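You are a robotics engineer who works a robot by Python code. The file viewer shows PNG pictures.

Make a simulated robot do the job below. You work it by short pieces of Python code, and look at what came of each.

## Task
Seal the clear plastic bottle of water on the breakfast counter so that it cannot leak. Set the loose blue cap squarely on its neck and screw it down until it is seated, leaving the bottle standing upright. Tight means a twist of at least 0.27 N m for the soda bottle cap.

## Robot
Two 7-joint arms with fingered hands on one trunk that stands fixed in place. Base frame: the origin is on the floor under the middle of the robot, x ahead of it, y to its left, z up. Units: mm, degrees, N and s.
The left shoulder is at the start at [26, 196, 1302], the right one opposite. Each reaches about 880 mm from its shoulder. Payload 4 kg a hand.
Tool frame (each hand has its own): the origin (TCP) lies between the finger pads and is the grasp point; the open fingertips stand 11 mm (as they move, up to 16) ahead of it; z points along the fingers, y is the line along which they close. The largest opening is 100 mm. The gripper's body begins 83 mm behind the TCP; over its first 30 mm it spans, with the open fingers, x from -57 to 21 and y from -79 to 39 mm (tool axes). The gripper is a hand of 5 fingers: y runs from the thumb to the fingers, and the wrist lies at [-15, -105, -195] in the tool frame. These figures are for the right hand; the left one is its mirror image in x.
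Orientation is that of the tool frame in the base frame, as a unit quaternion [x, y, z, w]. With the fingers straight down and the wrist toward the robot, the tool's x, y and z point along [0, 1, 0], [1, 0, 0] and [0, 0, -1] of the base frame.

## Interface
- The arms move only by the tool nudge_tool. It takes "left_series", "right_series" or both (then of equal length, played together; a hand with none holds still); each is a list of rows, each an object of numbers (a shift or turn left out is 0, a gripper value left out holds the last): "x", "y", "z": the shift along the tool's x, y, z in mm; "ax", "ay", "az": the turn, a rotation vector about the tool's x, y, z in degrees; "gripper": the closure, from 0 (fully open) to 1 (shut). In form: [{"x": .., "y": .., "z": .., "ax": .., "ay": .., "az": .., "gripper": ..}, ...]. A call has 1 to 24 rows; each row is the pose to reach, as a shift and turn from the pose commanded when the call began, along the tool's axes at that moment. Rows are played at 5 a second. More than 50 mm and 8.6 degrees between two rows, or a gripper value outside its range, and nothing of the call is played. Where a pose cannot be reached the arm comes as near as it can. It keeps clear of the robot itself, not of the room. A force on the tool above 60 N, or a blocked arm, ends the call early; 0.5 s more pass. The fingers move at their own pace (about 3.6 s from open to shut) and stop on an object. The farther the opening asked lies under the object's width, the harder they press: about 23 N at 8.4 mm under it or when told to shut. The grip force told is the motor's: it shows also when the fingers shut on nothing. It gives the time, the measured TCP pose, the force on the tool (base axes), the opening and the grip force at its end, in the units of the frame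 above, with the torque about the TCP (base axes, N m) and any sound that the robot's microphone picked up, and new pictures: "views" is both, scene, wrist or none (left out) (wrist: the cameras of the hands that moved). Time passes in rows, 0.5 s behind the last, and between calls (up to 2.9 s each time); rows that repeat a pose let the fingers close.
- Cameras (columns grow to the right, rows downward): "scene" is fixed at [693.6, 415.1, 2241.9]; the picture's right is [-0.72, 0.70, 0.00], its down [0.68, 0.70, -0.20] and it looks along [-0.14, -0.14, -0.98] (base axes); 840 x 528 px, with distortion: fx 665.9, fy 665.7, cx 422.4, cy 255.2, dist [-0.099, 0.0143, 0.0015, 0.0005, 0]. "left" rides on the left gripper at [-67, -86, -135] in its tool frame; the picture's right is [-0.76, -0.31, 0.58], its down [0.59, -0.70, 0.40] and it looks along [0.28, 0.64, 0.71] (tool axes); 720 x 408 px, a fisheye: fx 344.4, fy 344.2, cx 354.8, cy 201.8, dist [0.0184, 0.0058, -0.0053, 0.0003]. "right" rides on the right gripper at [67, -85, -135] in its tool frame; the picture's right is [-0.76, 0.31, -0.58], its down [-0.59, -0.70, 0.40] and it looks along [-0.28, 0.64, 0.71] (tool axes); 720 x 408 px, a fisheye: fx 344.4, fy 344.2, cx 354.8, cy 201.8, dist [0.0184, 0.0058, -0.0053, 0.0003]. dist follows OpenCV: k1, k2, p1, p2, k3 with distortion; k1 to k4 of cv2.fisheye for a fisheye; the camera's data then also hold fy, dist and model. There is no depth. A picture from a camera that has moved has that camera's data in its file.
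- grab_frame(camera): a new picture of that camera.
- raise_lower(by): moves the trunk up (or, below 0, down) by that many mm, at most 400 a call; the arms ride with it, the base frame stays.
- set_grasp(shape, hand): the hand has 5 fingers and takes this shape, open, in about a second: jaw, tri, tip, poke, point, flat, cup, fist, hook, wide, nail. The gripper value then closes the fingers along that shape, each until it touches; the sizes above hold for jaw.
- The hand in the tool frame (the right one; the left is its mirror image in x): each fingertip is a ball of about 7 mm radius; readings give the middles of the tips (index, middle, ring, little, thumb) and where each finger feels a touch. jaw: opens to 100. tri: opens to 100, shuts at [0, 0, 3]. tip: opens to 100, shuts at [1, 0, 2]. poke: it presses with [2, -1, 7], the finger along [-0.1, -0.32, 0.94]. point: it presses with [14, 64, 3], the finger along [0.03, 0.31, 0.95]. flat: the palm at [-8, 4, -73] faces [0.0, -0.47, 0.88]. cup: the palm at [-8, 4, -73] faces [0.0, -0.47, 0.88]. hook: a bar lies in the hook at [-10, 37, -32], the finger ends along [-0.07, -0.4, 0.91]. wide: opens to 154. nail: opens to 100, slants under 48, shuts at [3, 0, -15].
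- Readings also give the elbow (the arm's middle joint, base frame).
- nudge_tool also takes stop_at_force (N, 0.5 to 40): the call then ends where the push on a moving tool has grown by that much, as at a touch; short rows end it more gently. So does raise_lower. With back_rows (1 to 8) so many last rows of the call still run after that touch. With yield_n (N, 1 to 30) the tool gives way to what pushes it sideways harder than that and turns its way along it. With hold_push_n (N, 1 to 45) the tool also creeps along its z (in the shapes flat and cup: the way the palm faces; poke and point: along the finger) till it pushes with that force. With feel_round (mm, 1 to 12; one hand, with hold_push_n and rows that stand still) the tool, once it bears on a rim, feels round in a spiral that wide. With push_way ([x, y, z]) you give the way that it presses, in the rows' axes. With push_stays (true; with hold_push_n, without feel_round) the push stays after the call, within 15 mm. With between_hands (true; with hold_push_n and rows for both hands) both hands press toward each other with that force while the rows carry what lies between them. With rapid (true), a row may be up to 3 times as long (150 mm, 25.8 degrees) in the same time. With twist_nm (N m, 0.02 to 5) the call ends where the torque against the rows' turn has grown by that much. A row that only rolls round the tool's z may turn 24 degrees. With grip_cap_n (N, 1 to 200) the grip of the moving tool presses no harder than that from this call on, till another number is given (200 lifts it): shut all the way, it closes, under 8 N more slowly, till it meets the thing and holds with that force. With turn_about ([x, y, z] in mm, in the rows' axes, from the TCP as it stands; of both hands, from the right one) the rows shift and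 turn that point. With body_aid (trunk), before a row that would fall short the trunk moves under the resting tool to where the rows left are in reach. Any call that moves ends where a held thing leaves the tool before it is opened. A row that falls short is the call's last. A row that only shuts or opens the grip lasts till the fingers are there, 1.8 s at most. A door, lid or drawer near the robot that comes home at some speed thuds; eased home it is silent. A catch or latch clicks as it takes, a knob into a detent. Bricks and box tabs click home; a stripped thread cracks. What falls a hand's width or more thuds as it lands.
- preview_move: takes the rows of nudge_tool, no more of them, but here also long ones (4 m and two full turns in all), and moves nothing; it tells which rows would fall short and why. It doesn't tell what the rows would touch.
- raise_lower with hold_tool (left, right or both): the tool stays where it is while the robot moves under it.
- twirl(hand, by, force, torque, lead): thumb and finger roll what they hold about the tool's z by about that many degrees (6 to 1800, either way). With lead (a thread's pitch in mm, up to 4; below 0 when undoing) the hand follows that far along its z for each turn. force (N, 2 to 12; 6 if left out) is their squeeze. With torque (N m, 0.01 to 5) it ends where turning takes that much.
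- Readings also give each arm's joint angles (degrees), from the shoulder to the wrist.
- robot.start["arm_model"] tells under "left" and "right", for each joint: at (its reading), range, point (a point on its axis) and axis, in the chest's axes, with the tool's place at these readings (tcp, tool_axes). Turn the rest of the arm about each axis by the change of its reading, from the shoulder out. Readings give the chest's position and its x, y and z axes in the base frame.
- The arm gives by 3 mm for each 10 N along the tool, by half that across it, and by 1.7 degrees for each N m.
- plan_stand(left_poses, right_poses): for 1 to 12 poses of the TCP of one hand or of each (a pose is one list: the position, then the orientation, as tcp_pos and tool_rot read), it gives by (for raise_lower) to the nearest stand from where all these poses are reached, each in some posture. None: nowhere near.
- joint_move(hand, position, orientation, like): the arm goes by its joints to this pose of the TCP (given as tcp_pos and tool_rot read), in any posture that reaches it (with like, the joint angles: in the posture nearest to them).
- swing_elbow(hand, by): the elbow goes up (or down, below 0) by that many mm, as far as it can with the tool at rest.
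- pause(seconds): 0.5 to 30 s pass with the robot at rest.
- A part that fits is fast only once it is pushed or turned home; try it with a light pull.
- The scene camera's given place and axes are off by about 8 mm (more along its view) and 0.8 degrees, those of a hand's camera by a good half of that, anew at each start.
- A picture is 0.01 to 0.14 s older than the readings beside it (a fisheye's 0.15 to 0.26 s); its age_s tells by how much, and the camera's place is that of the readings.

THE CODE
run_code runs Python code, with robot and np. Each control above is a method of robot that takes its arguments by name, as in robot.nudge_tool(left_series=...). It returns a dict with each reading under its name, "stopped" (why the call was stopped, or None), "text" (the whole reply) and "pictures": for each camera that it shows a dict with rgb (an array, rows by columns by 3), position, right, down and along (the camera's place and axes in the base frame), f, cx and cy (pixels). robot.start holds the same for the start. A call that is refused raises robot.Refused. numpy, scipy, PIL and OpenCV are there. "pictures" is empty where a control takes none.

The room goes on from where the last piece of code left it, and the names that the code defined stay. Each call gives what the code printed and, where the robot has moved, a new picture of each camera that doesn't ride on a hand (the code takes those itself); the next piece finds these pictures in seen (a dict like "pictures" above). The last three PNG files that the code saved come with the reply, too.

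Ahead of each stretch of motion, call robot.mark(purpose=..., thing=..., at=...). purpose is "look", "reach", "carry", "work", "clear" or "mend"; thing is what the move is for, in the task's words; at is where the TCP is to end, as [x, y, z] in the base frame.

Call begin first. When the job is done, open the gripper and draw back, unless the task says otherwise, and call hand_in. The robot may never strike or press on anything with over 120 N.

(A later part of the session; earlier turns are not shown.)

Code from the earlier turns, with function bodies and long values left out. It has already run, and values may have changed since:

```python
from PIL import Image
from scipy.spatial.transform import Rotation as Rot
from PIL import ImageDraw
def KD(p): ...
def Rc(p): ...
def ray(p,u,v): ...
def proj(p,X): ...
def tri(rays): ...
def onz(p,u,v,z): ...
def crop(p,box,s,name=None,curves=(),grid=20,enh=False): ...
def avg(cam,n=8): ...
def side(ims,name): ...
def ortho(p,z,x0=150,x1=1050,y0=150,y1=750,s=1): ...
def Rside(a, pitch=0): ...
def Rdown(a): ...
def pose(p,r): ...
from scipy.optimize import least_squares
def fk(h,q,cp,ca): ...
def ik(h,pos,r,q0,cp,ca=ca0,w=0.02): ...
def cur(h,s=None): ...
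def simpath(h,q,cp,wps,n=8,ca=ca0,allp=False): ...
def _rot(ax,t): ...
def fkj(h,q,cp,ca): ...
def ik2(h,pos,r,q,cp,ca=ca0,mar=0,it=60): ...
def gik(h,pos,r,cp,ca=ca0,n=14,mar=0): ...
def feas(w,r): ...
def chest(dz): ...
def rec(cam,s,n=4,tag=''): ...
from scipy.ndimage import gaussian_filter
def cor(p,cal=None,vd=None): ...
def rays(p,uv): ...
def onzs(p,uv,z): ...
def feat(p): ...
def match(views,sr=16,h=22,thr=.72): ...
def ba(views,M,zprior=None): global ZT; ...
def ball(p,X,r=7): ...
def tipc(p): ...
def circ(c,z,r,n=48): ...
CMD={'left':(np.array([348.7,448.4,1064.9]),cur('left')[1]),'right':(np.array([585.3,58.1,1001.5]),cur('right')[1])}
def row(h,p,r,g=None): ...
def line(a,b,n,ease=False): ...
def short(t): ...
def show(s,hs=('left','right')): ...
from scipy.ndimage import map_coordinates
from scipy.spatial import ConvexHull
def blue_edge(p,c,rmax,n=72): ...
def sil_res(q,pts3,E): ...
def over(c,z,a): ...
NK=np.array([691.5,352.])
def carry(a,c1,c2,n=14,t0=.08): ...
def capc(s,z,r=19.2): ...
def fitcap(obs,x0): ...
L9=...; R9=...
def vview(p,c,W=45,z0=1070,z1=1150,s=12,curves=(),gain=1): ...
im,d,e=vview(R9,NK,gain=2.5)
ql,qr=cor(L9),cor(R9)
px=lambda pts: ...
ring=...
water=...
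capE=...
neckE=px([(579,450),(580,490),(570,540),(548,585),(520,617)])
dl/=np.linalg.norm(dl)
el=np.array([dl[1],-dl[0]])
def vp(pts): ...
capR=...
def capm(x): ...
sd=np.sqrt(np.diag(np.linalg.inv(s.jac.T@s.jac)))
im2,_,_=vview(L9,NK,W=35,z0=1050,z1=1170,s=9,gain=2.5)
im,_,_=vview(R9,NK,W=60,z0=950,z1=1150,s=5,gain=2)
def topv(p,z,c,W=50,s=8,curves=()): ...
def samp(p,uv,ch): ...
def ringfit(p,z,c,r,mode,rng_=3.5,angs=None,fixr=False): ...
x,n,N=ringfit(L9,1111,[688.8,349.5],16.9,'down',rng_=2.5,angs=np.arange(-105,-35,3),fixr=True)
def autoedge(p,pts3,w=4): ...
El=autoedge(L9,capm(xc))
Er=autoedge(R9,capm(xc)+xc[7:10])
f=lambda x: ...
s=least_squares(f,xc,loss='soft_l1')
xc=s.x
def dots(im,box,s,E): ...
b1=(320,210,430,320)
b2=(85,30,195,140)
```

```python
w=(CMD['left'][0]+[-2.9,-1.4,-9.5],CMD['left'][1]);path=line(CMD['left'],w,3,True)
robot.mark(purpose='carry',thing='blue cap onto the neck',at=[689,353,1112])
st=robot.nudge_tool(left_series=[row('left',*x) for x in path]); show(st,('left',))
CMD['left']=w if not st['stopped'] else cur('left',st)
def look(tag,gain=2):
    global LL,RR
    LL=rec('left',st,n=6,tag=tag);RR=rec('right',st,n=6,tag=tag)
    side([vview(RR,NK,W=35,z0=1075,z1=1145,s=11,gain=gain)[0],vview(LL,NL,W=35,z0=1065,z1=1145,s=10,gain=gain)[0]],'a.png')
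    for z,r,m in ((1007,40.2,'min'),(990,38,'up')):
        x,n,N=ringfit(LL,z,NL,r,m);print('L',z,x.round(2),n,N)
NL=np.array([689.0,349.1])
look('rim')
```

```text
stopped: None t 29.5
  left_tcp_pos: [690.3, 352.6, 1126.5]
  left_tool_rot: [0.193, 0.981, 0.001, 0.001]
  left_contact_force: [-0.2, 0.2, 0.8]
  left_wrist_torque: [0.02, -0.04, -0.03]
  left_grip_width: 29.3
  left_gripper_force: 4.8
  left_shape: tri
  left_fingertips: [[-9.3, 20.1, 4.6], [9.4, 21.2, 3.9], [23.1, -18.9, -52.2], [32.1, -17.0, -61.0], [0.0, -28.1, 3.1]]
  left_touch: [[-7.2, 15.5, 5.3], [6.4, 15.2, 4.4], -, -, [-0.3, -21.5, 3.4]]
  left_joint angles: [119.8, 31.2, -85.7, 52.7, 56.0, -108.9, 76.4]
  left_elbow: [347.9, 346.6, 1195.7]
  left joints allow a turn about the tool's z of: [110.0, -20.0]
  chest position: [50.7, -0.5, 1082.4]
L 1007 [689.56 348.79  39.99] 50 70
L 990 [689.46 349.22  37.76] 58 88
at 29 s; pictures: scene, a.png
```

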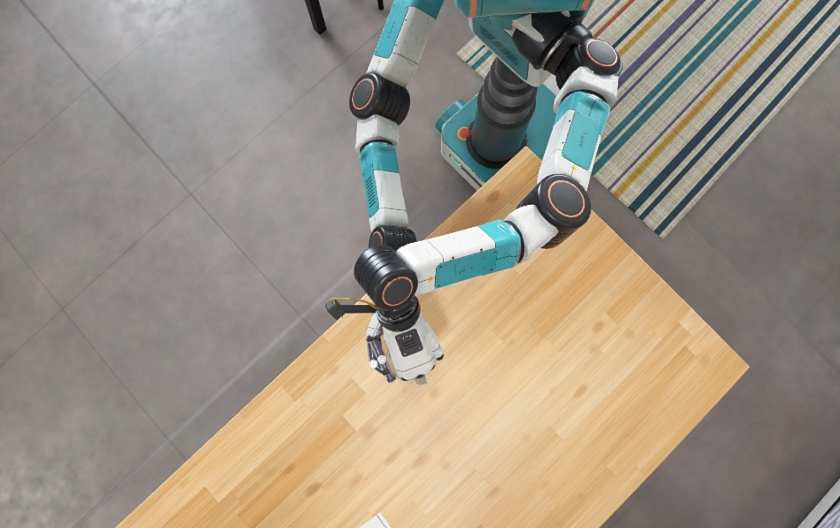

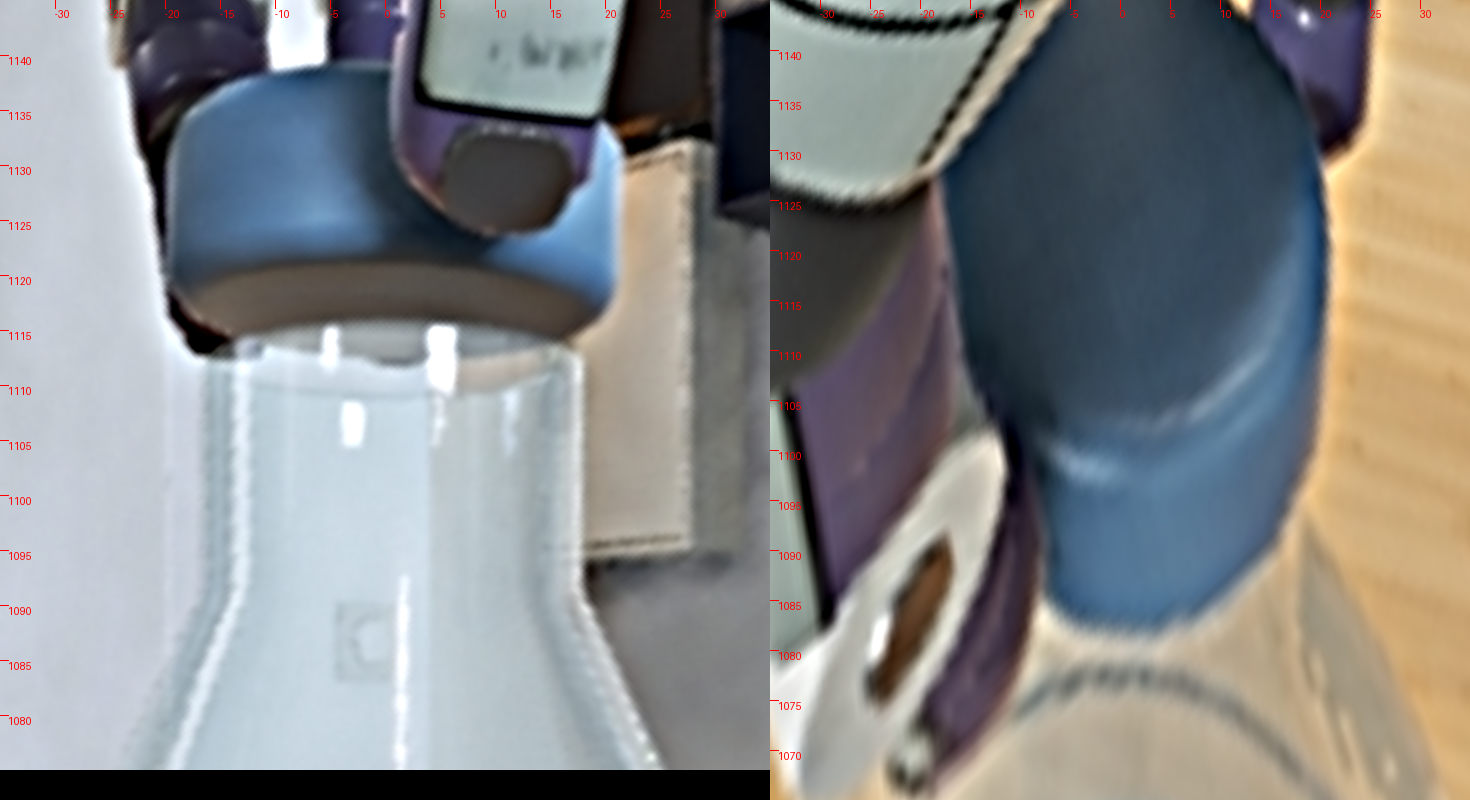

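```python
p0,r0=CMD['left']
path=[(p0+np.array([-.5,-.6,0])*min(1,(i+1)/2)+[0,0,-1.0*(i+1)],r0) for i in range(19)]
st=robot.nudge_tool(left_series=[row('left',*x) for x in path],stop_at_force=2.5); show(st)
CMD['left']=path[-1] if not st['stopped'] else cur('left',st)
look('set')
```

```text
stopped: stopped in row 4 (left hand): the force on the tool changed by as much as was asked; the commanded pose now lies on the row's line, as far along as the tool got t 30.7
  left_tcp_pos: [688.6, 351.8, 1126.4]
  left_tool_rot: [0.194, 0.981, 0.001, 0.002]
  left_contact_force: [1.7, 0.7, 1.9]
  left_wrist_torque: [0.02, -0.05, -0.01]
  left_grip_width: 29.5
  left_gripper_force: 5.2
  left_shape: tri
  left_fingertips: [[-9.5, 20.8, 3.9], [9.4, 21.2, 3.9], [23.1, -18.9, -52.2], [32.1, -17.0, -61.0], [-0.6, -26.6, 2.6]]
  left_touch: [[-7.1, 15.8, 5.5], [7.2, 15.8, 5.2], -, -, [-1.0, -22.0, 4.4]]
  left_joint angles: [119.7, 31.4, -85.6, 53.3, 56.0, -109.0, 76.6]
  left_elbow: [351.6, 351.5, 1195.4]
  right_tcp_pos: [690.7, 354.6, 1001.8]
  right_tool_rot: [0.556, 0.492, 0.501, -0.444]
  right_contact_force: [-1.8, -0.1, 0.3]
  right_wrist_torque: [0.01, -0.03, -0.05]
  right_grip_width: 68.0
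  right_gripper_force: 14.7
  right_shape: jaw
  right_fingertips: [[5.1, 44.1, 3.1], [-10.7, 41.4, 4.3], [-27.5, 43.2, 0.5], [-42.7, 49.2, -18.5], [0.4, -44.9, 3.4]]
  right_touch: [[6.6, 36.8, -9.8], [-11.2, 37.3, -1.2], [-28.1, 38.7, -2.1], -, [-0.4, -40.1, 0.0]]
  right_joint angles: [74.5, -16.1, -58.8, 51.6, -165.7, 19.6, -60.9]
  right_elbow: [363.1, -77.4, 966.8]
  left joints allow a turn about the tool's z of: [110.0, -20.0]
  chest position: [50.4, -0.6, 1082.4]
  stopped in row 4 (left hand): the force on the tool changed by as much as was asked; the commanded pose now lies on the row's line, as far along as the tool got
L 1007 [689.41 351.57  40.29] 56 73
L 990 [689.37 351.88  38.17] 56 83
at 31 s; pictures: scene, a.png
```

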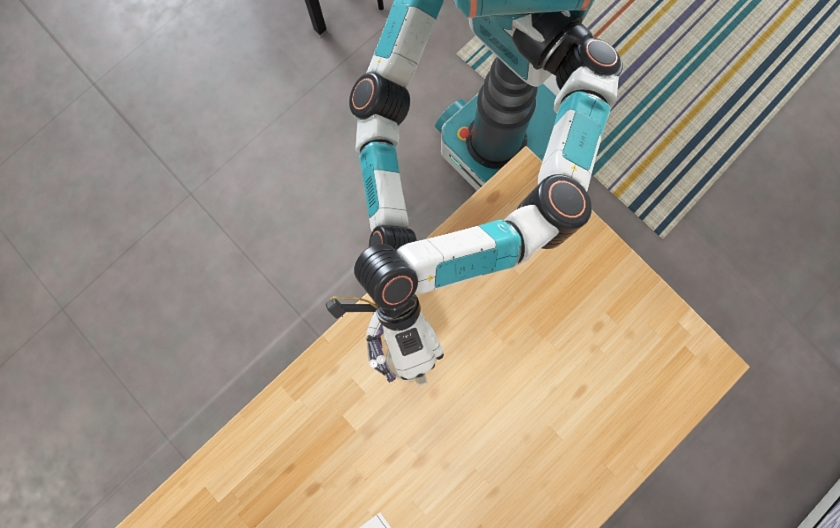

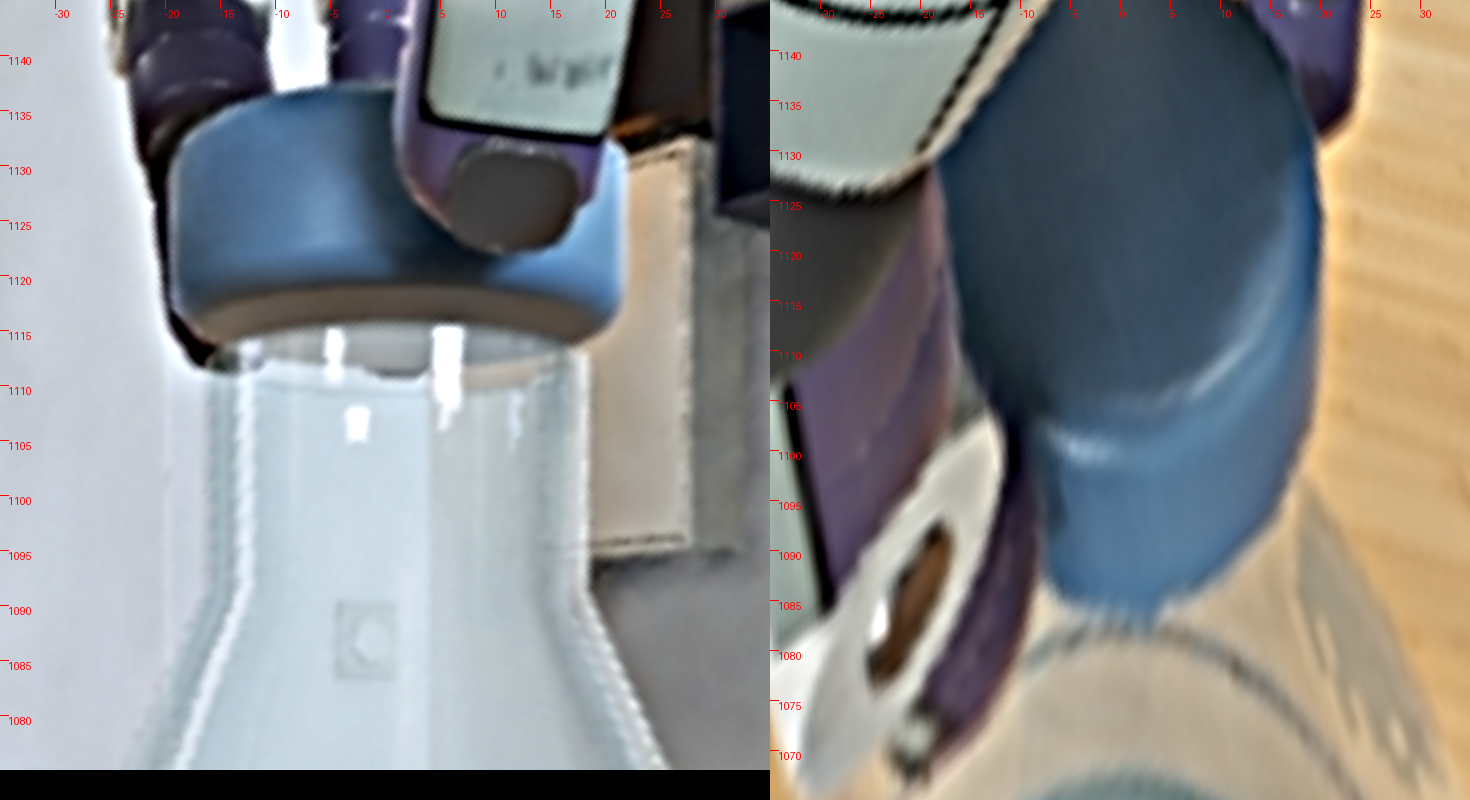

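```python
CO=np.array([-0.2,-2.6,0])
def turnrow(deg,extra=(0,0,0),g=None):
    d=CO-Rot.from_euler('z',deg,degrees=True).apply(CO)+np.array(extra,float)
    o=dict(x=float(d[0]),y=float(d[1]),z=float(d[2]),az=float(deg))
    if g is not None:o['gripper']=float(g)
    return o
def azim(s):
    y=cur('left',s)[1].apply([0,1,0]);return np.degrees(np.arctan2(y[1],y[0]))
ex=cur('left',st)[1].inv().apply([.5,.1,0])
LS=[turnrow(a,ex) for a in np.linspace(0,108,15)[1:]]
t=robot.preview_move(left_series=LS)['text'];print(short(t))
if t.startswith('every'):
    robot.mark(purpose='work',thing='screw the blue cap clockwise',at=[691,348,1123])
    st=robot.nudge_tool(left_series=LS,hold_push_n=3,twist_nm=0.2); show(st);print(azim(st))
    look('turn1')
```

```text
every row is in reach
stopped: None t 34.2
  left_tcp_pos: [692.1, 347.7, 1124.3]
  left_tool_rot: [0.908, 0.42, 0.001, 0.001]
  left_contact_force: [0.2, -1.3, 3.0]
  left_wrist_torque: [-0.04, -0.03, 0.03]
  left_grip_width: 30.6
  left_gripper_force: 5.1
  left_shape: tri
  left_fingertips: [[-9.2, 20.6, 3.8], [8.4, 22.0, 4.1], [23.1, -18.9, -52.2], [32.1, -17.0, -61.0], [0.5, -27.2, 3.6]]
  left_touch: [[-7.2, 16.5, 4.3], [6.7, 16.4, 4.6], -, -, [0.8, -21.8, 3.1]]
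  left_joint angles: [113.0, 37.6, -62.5, 38.1, 91.3, -92.2, -36.2]
  left_elbow: [336.6, 384.3, 1170.6]
  right_tcp_pos: [691.4, 354.2, 1001.5]
  right_tool_rot: [0.556, 0.492, 0.502, -0.444]
  right_contact_force: [-2.3, 2.2, 0.1]
  right_wrist_torque: [0.01, 0.01, -0.06]
  right_grip_width: 67.5
  right_gripper_force: 15.0
  right_shape: jaw
  right_fingertips: [[6.9, 44.0, 2.5], [-10.7, 41.4, 4.3], [-27.9, 42.4, 1.4], [-42.8, 52.2, -19.5], [0.4, -44.9, 3.4]]
  right_touch: [[6.2, 38.2, -6.0], [-11.0, 36.4, -0.8], [-27.5, 38.2, -3.2], -, [0.0, -40.1, -0.1]]
  right_joint angles: [74.4, -16.2, -58.6, 51.5, -166.0, 19.6, -60.8]
  right_elbow: [364.1, -72.4, 965.9]
  left joints allow a turn about the tool's z of: [0.0, -130.0]
  chest position: [50.6, -0.8, 1082.4]
-40.353793388839925
L 1007 [691.86 349.62  40.44] 57 75
L 990 [691.8  349.73  38.33] 49 81
at 34 s; pictures: scene, a.png
```

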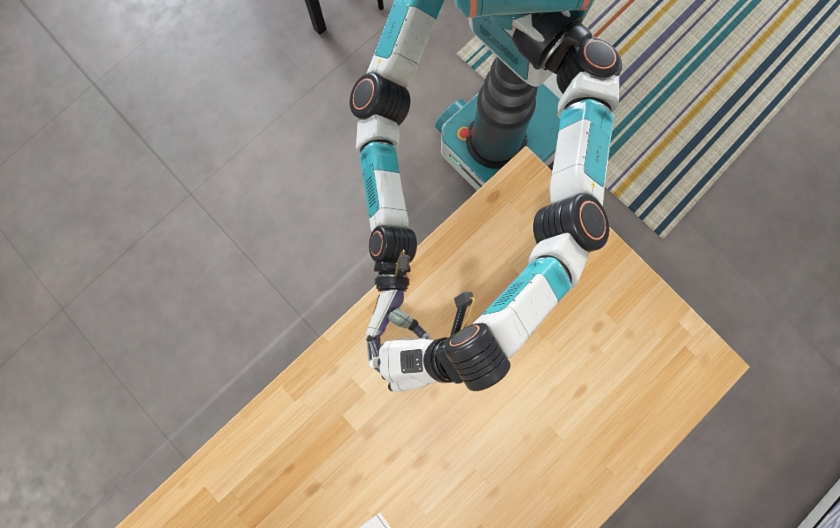

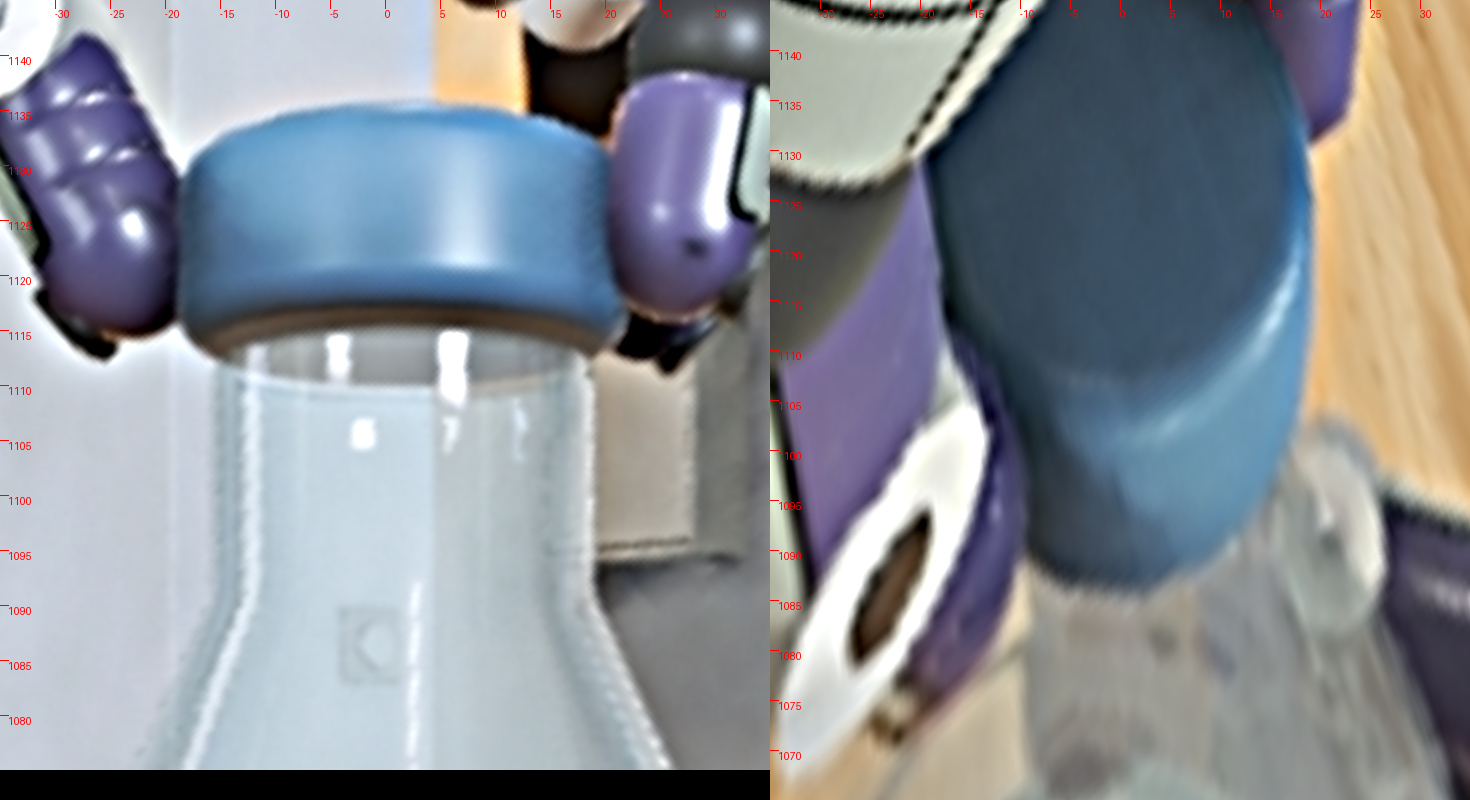

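```python
def regrip(deg,force,ex=(0,0,0)):
    n=int(np.ceil(deg/8.4))
    LS=[dict(gripper=.5)]+[turnrow(-a,np.array(ex)*a/deg,g=.5) for a in np.linspace(0,deg,n+1)[1:]]+[turnrow(-deg,ex,g=1)]*3
    return robot.nudge_tool(left_series=LS,grip_cap_n=force)
robot.mark(purpose='work',thing='new grip on the blue cap for the next turn',at=[690,352,1124])
st=regrip(108,12,cur('left',st)[1].inv().apply([0,0,0.3])); show(st);print(azim(st))
look('regrip1')
```

```text
stopped: None t 40.9
  left_tcp_pos: [690.3, 353.0, 1123.3]
  left_tool_rot: [0.194, 0.981, 0.0, 0.002]
  left_contact_force: [-1.3, -0.6, 0.3]
  left_mean force: [-0.73, -0.33, 0.75]
  left_wrist_torque: [0.06, 0.0, -0.03]
  left_grip_width: 30.1
  left_gripper_force: 11.4
  left_shape: tri
  left_fingertips: [[-8.7, 28.3, 3.8], [9.0, 20.4, 5.4], [22.9, -20.3, -51.0], [32.4, -16.4, -60.0], [0.4, -25.4, 3.0]]
  left_touch: [-, [7.1, 16.5, 4.8], -, -, [-1.5, -19.6, 3.0]]
  left_joint angles: [117.4, 31.4, -80.6, 53.7, 52.0, -110.6, 75.7]
  left_elbow: [350.1, 350.2, 1188.7]
  right_tcp_pos: [691.5, 354.4, 1001.7]
  right_tool_rot: [0.556, 0.492, 0.501, -0.445]
  right_contact_force: [1.2, 1.8, 0.2]
  right_mean force: [1.53, 0.95, 0.12]
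  right_wrist_torque: [0.06, 0.01, 0.01]
  right_grip_width: 71.4
  right_gripper_force: 14.9
  right_shape: jaw
  right_fingertips: [[6.0, 46.0, 3.0], [-10.7, 41.4, 4.3], [-28.8, 44.2, 1.0], [-42.8, 52.2, -19.5], [0.0, -42.7, 2.5]]
  right_touch: [[7.1, 37.5, -13.2], [-10.7, 37.7, -1.8], [-27.8, 38.7, -2.9], -, [0.2, -39.0, 0.9]]
  right_joint angles: [74.6, -16.1, -58.8, 51.4, -165.5, 19.4, -60.9]
  right_elbow: [364.0, -75.5, 964.8]
  left joints allow a turn about the tool's z of: [110.0, -20.0]
  chest position: [50.7, -0.7, 1082.1]
67.62742863865829
L 1007 [691.03 349.62  40.28] 52 69
L 990 [690.87 350.12  37.98] 58 89
at 41 s; pictures: scene, a.png
```

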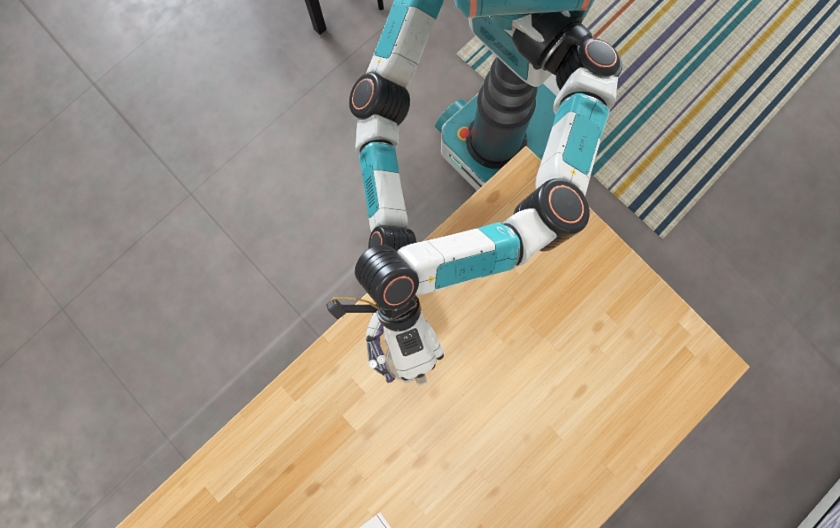

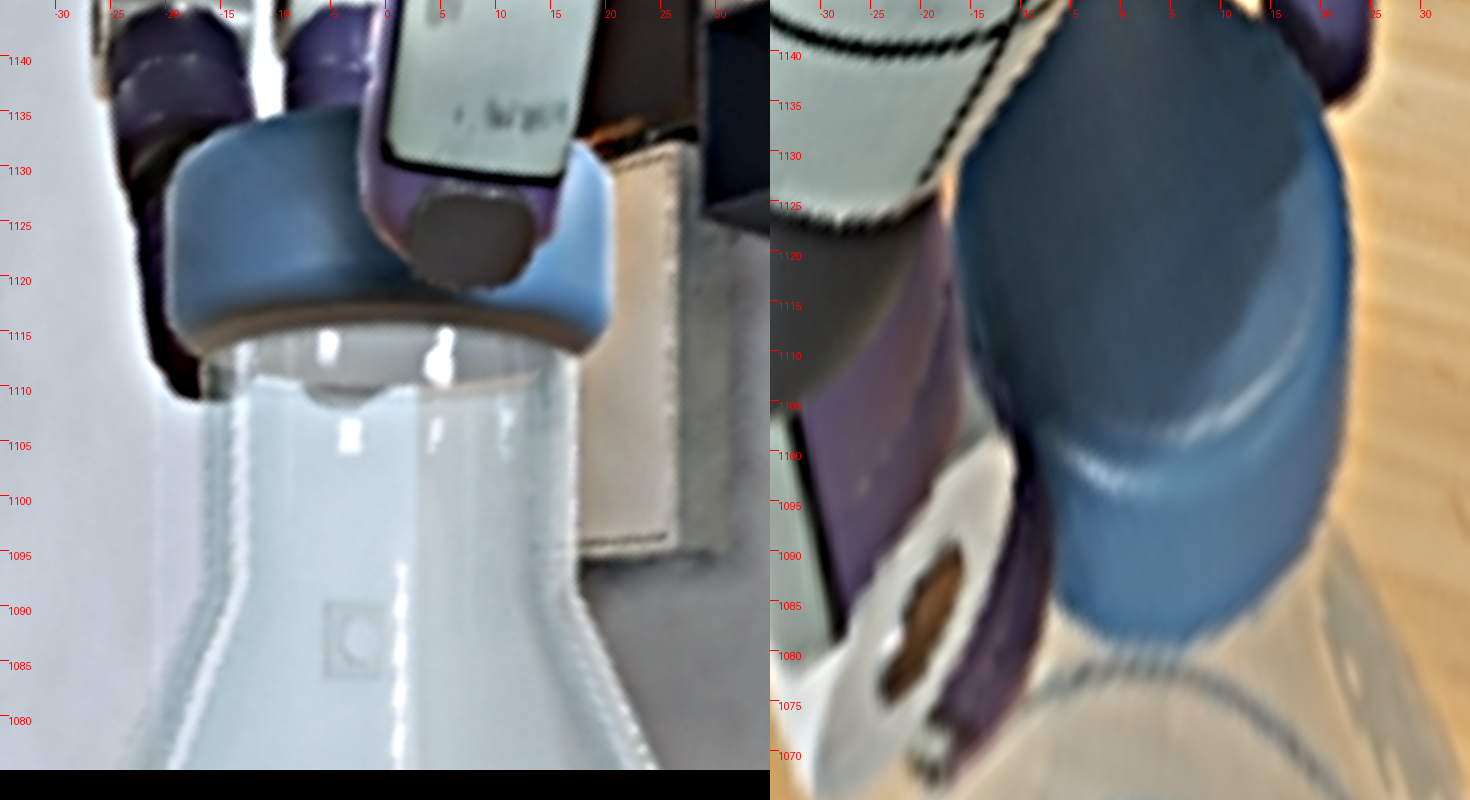

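```python
LS=[turnrow(a) for a in np.linspace(0,108,16)[1:]]
robot.mark(purpose='work',thing='screw the blue cap clockwise',at=[692,348,1122])
st=robot.nudge_tool(left_series=LS,hold_push_n=3,twist_nm=0.35); show(st);print(azim(st))
look('turn2')
```

```text
stopped: None t 44.3
  left_tcp_pos: [690.4, 350.0, 1121.9]
  left_tool_rot: [0.908, 0.42, 0.002, 0.004]
  left_contact_force: [2.5, 1.9, 4.5]
  left_wrist_torque: [0.01, -0.07, 0.03]
  left_grip_width: 29.6
  left_gripper_force: 12.3
  left_shape: tri
  left_fingertips: [[-8.7, 28.3, 3.8], [9.9, 20.3, 5.5], [23.4, -18.3, -54.9], [33.3, -18.2, -62.8], [2.3, -25.0, 3.7]]
  left_touch: [-, [6.6, 16.6, 5.1], -, -, [0.8, -19.9, 2.5]]
  left_joint angles: [111.4, 37.8, -58.4, 39.3, 88.6, -93.0, -35.7]
  left_elbow: [338.6, 385.4, 1161.4]
  right_tcp_pos: [692.2, 354.4, 1001.9]
  right_tool_rot: [0.556, 0.492, 0.502, -0.444]
  right_contact_force: [-1.8, -2.1, -0.5]
  right_wrist_torque: [0.04, 0.01, -0.07]
  right_grip_width: 71.0
  right_gripper_force: 14.5
  right_shape: jaw
  right_fingertips: [[5.7, 45.5, 3.5], [-10.7, 41.4, 4.3], [-28.8, 44.2, 1.0], [-42.8, 52.2, -19.5], [0.0, -42.7, 2.5]]
  right_touch: [[6.9, 37.3, -12.3], [-10.8, 38.4, -1.9], [-28.2, 38.2, -1.9], -, [-1.3, -38.9, -0.7]]
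  right_joint angles: [74.3, -16.1, -58.5, 51.8, -166.0, 19.7, -60.8]
  right_elbow: [362.1, -77.6, 963.6]
  left joints allow a turn about the tool's z of: [0.0, -130.0]
  chest position: [50.5, -1.0, 1082.2]
-40.35378882900511
L 1007 [692.25 348.7   40.35] 55 80
L 990 [692.15 348.68  38.37] 46 75
at 44 s; pictures: scene, a.png
```

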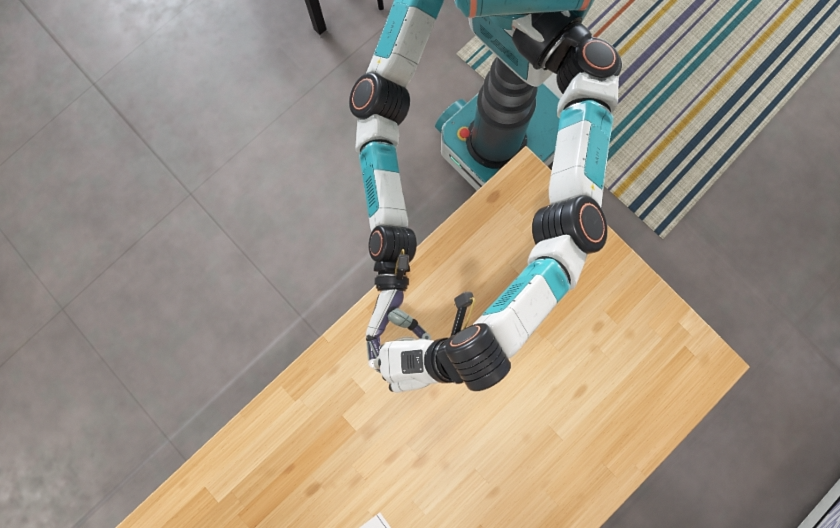

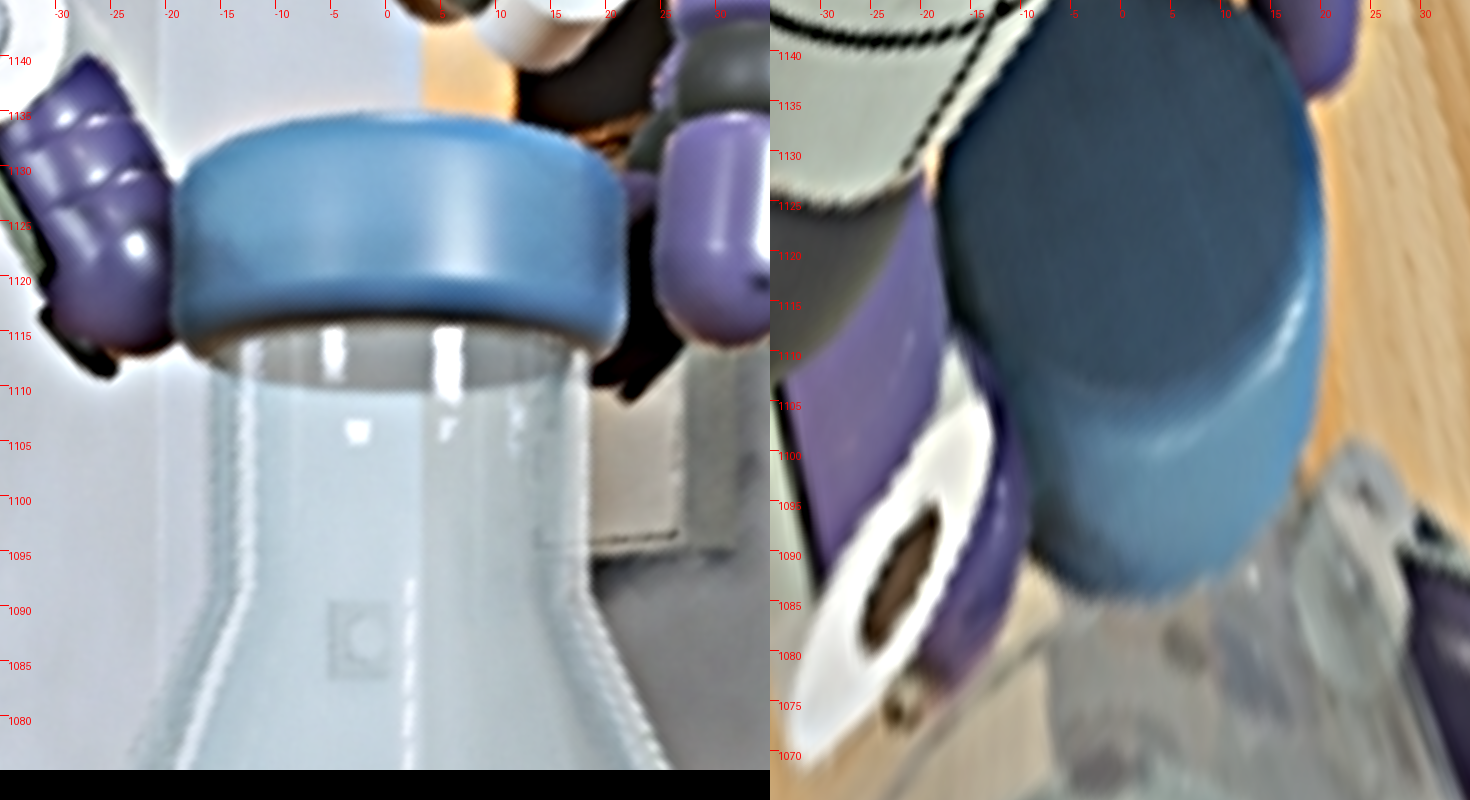

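```python
robot.mark(purpose='work',thing='new grip on the blue cap for the next turn',at=[691,352,1122])
st=regrip(106,20,cur('left',st)[1].inv().apply([1.0,0,1.6])); show(st);print(azim(st))
look('regrip2')
```

```text
stopped: None t 51.8
  left_tcp_pos: [690.4, 351.5, 1122.5]
  left_tool_rot: [0.208, 0.978, -0.001, 0.0]
  left_contact_force: [0.2, -0.2, -0.8]
  left_mean force: [-0.38, -0.64, 0.25]
  left_wrist_torque: [0.01, 0.01, -0.02]
  left_grip_width: 32.8
  left_gripper_force: 14.3
  left_shape: tri
  left_fingertips: [[-8.7, 20.6, 4.2], [10.0, 21.1, 2.7], [22.7, -19.4, -50.2], [31.3, -18.0, -59.5], [0.2, -26.1, 2.7]]
  left_touch: [[-6.5, 17.0, 3.5], [7.6, 16.9, 3.9], -, -, [-0.5, -20.9, 2.7]]
  left_joint angles: [115.3, 31.4, -75.8, 54.1, 48.4, -111.3, 73.2]
  left_elbow: [355.3, 348.8, 1179.5]
  right_tcp_pos: [692.7, 354.9, 1001.7]
  right_tool_rot: [0.555, 0.493, 0.502, -0.444]
  right_contact_force: [0.9, 0.3, -0.2]
  right_mean force: [0.8, 0.06, -0.04]
  right_wrist_torque: [-0.02, -0.07, -0.02]
  right_grip_width: 72.9
  right_gripper_force: 15.4
  right_shape: jaw
  right_fingertips: [[4.8, 44.5, 2.3], [-10.7, 41.4, 4.3], [-28.4, 43.1, 1.0], [-42.8, 52.2, -19.5], [0.0, -42.7, 2.5]]
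  right_touch: [[6.7, 35.8, -13.1], [-12.1, 38.4, -1.7], [-28.3, 37.4, -1.0], -, [0.2, -38.6, -0.3]]
  right_joint angles: [74.6, -16.1, -58.8, 51.6, -165.7, 19.5, -60.9]
  right_elbow: [363.7, -78.3, 966.1]
  left joints allow a turn about the tool's z of: [110.0, -20.0]
  chest position: [50.9, 0.6, 1079.8]
65.98656005873744
L 1007 [690.63 350.92  40.19] 51 69
L 990 [690.5  351.52  37.94] 60 89
at 52 s; pictures: scene, a.png
```

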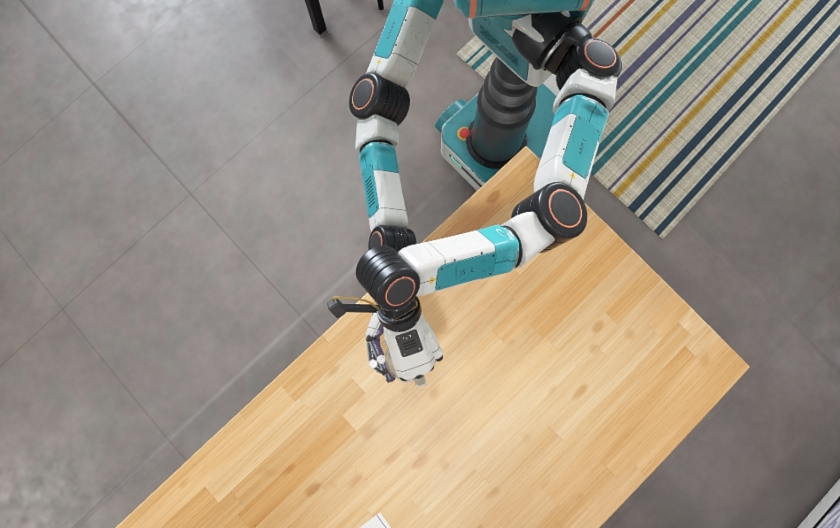

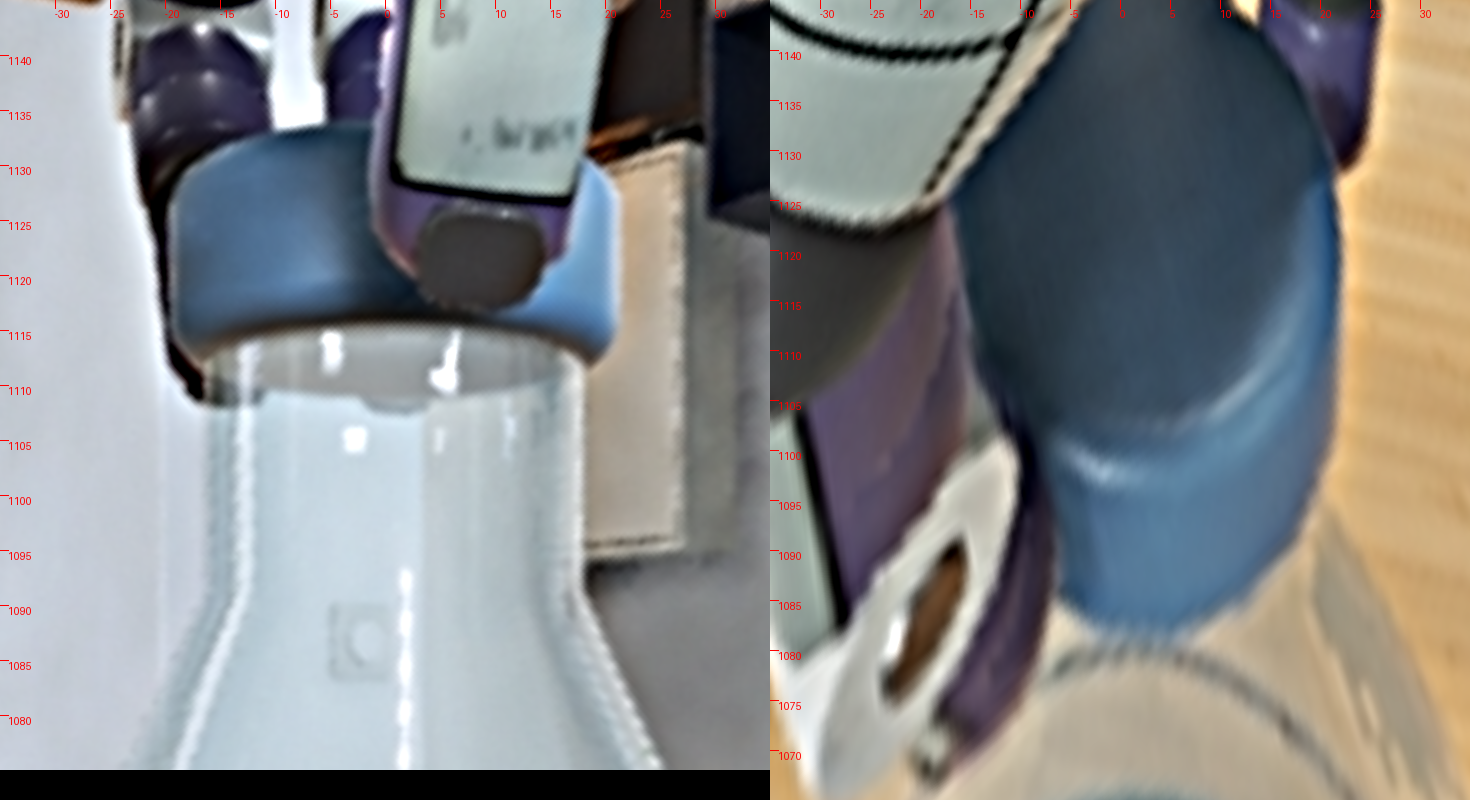

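```python
CO=np.array([0.0,-1.8,0])
LS=[turnrow(a) for a in np.linspace(0,105,25)[1:]]
robot.mark(purpose='work',thing='tighten the blue cap',at=[692,349,1121])
st=robot.nudge_tool(left_series=LS,hold_push_n=3,twist_nm=0.36); show(st);print(azim(st))
look('turn3')
```

```text
stopped: stopped in row 13 (left hand): the torque grew by the amount asked; the commanded pose is now the measured one t 55.8
  left_tcp_pos: [690.6, 350.7, 1120.7]
  left_tool_rot: [0.612, 0.791, 0.001, 0.002]
  left_contact_force: [1.0, 0.0, 1.0]
  left_wrist_torque: [0.05, -0.05, 0.4]
  left_grip_width: 29.8
  left_gripper_force: 19.7
  left_shape: tri
  left_fingertips: [[-7.3, 21.0, 3.9], [10.4, 19.7, 3.1], [22.1, -18.8, -54.8], [32.6, -17.1, -62.9], [-1.9, -25.2, 3.5]]
  left_touch: [[-7.4, 16.8, 4.2], [8.6, 14.9, 4.4], -, -, [-1.6, -20.9, 2.7]]
  left_joint angles: [110.1, 44.2, -65.4, 66.9, 63.1, -92.0, 30.6]
  left_elbow: [316.9, 416.6, 1150.3]
  right_tcp_pos: [692.1, 354.7, 1002.7]
  right_tool_rot: [0.559, 0.478, 0.503, -0.454]
  right_contact_force: [-0.4, 0.6, -0.9]
  right_wrist_torque: [-0.07, -0.25, -0.35]
  right_grip_width: 72.6
  right_gripper_force: 15.1
  right_shape: jaw
  right_fingertips: [[6.9, 45.0, 3.3], [-10.7, 41.4, 4.3], [-27.8, 44.6, 0.3], [-42.8, 52.2, -19.5], [-2.2, -43.6, 3.2]]
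  right_touch: [[7.7, 37.7, -11.1], [-10.9, 37.7, -0.9], [-28.4, 38.8, -3.3], -, [-3.0, -39.4, -0.4]]
  right_joint angles: [73.6, -16.7, -57.0, 51.9, -166.8, 20.4, -60.1]
  right_elbow: [359.7, -73.0, 957.0]
  left joints allow a turn about the tool's z of: [60.0, -70.0]
  chest position: [50.6, 0.6, 1079.9]
  stopped in row 13 (left hand): the torque grew by the amount asked; the commanded pose is now the measured one
14.541684095897597
L 1007 [691.75 348.91  40.22] 57 78
L 990 [692.17 349.36  38.  ] 55 85
at 56 s; pictures: scene, a.png
```

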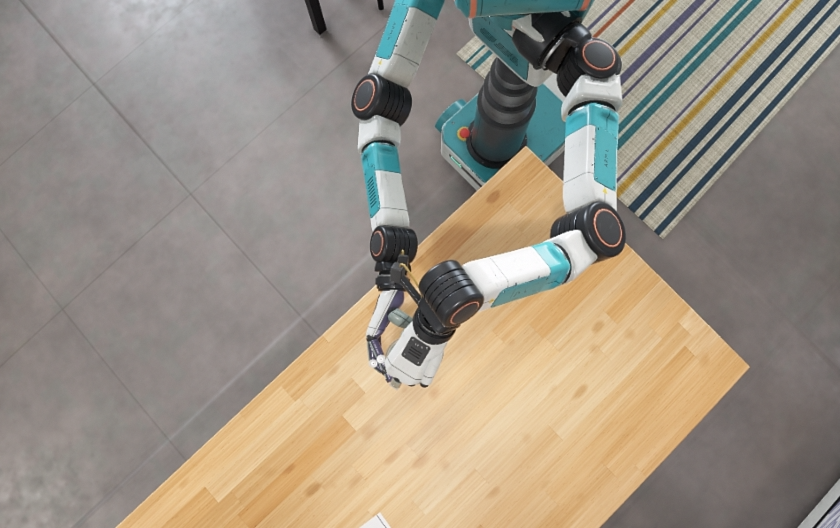

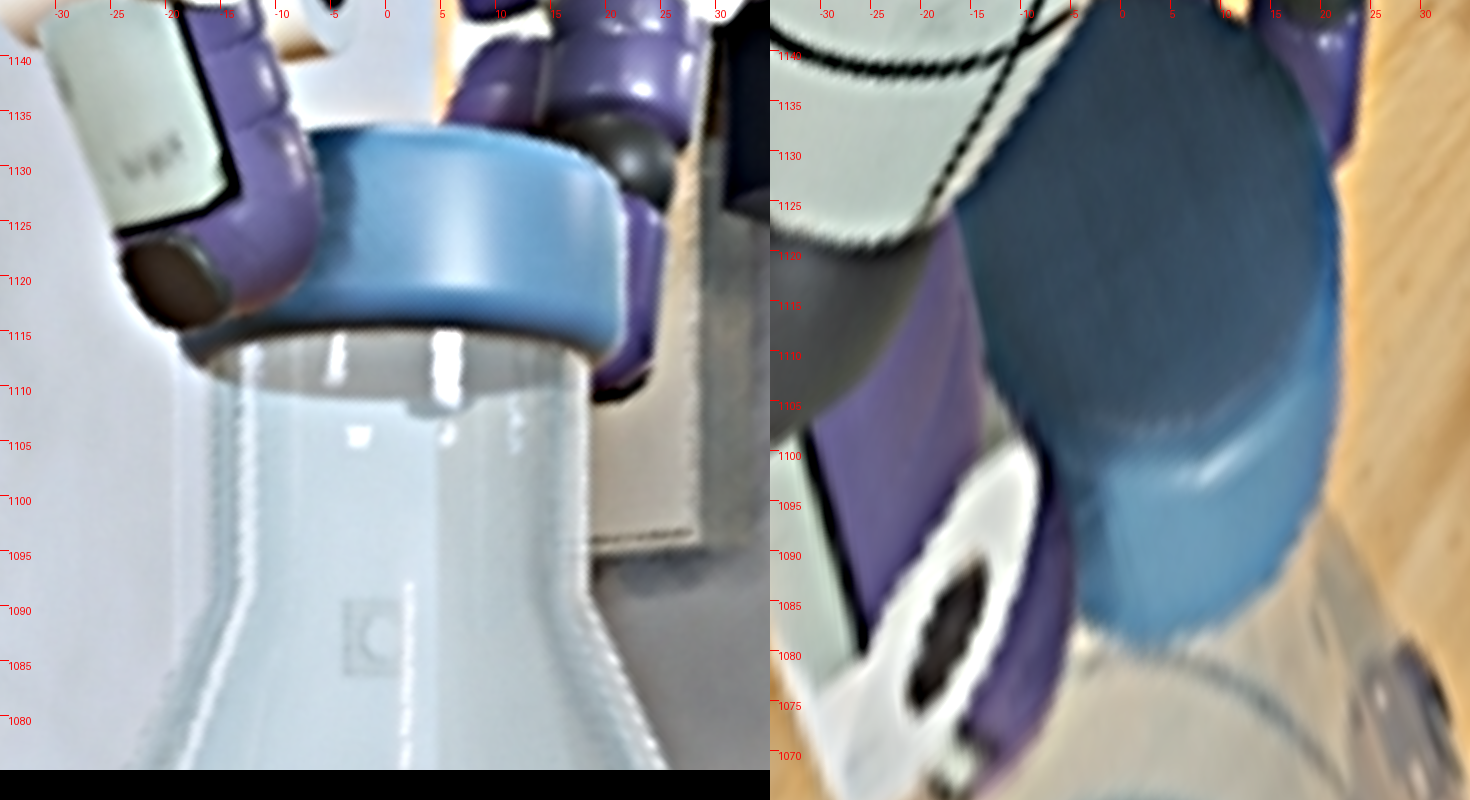

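```python
CMD['left']=cur('left',st);p0,r0=CMD['left']
p3=p0+[-130,40,85];p1=p0+[0,0,60];p2=p0+[-40,12,85];path=[]
for s in np.linspace(0,1,9)[1:]:
    t=.4*s+.6*(3*s*s-2*s**3);path.append(((1-t)**3*p0+3*(1-t)**2*t*p1+3*(1-t)*t*t*p2+t**3*p3,r0))
LS=[dict(gripper=.42)]*2+[row('left',*x,.3) for x in path]
t=robot.preview_move(left_series=LS)['text'];print(short(t))
if t.startswith('every'):
    robot.mark(purpose='clear',thing='blue cap',at=[float(v) for v in p3.round()])
    st=robot.nudge_tool(left_series=LS); show(st)
    RR=rec('right',st,n=6);LL=rec('left',st,n=4)
    vview(RR,NK,W=35,z0=1075,z1=1145,s=11,gain=1.5)[0].save('a.png');crop(LL,(0,0,720,408),2,'b.png',grid=0)
```

```text
every row is in reach
stopped: None t 60.0
  left_tcp_pos: [562.1, 392.1, 1206.3]
  left_tool_rot: [0.617, 0.787, 0.001, 0.002]
  left_contact_force: [0.0, -0.3, -0.9]
  left_wrist_torque: [0.04, -0.01, -0.01]
  left_grip_width: 70.7
  left_gripper_force: 0.1
  left_shape: tri
  left_fingertips: [[-9.2, 42.8, 3.8], [8.6, 41.6, 3.8], [24.7, -17.0, -41.4], [34.2, -16.5, -48.8], [0.0, -43.2, 3.3]]
  left_joint angles: [118.0, 57.0, -59.3, 83.0, 70.5, -107.8, 30.9]
  left_elbow: [250.3, 470.1, 1166.2]
  right_tcp_pos: [692.3, 354.4, 1002.3]
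  right_tool_rot: [0.558, 0.485, 0.503, -0.448]
  right_contact_force: [0.2, 0.4, -0.2]
  right_wrist_torque: [-0.03, -0.11, -0.01]
  right_grip_width: 68.0
  right_gripper_force: 15.0
  right_shape: jaw
  right_fingertips: [[6.9, 45.0, 3.3], [-10.7, 41.4, 4.3], [-28.3, 43.8, 1.6], [-42.8, 52.2, -19.5], [0.0, -42.8, 3.4]]
  right_touch: [[6.5, 37.3, -10.3], [-10.7, 37.7, -1.6], [-27.6, 39.0, -3.2], -, [0.0, -39.2, 0.5]]
  right_joint angles: [74.0, -16.4, -57.9, 51.6, -166.4, 19.7, -60.5]
  right_elbow: [363.9, -74.3, 964.1]
  left joints allow a turn about the tool's z of: [80.0, -90.0]
  chest position: [49.9, 0.1, 1081.9]
at 60 s; pictures: scene, a.png, b.png
```

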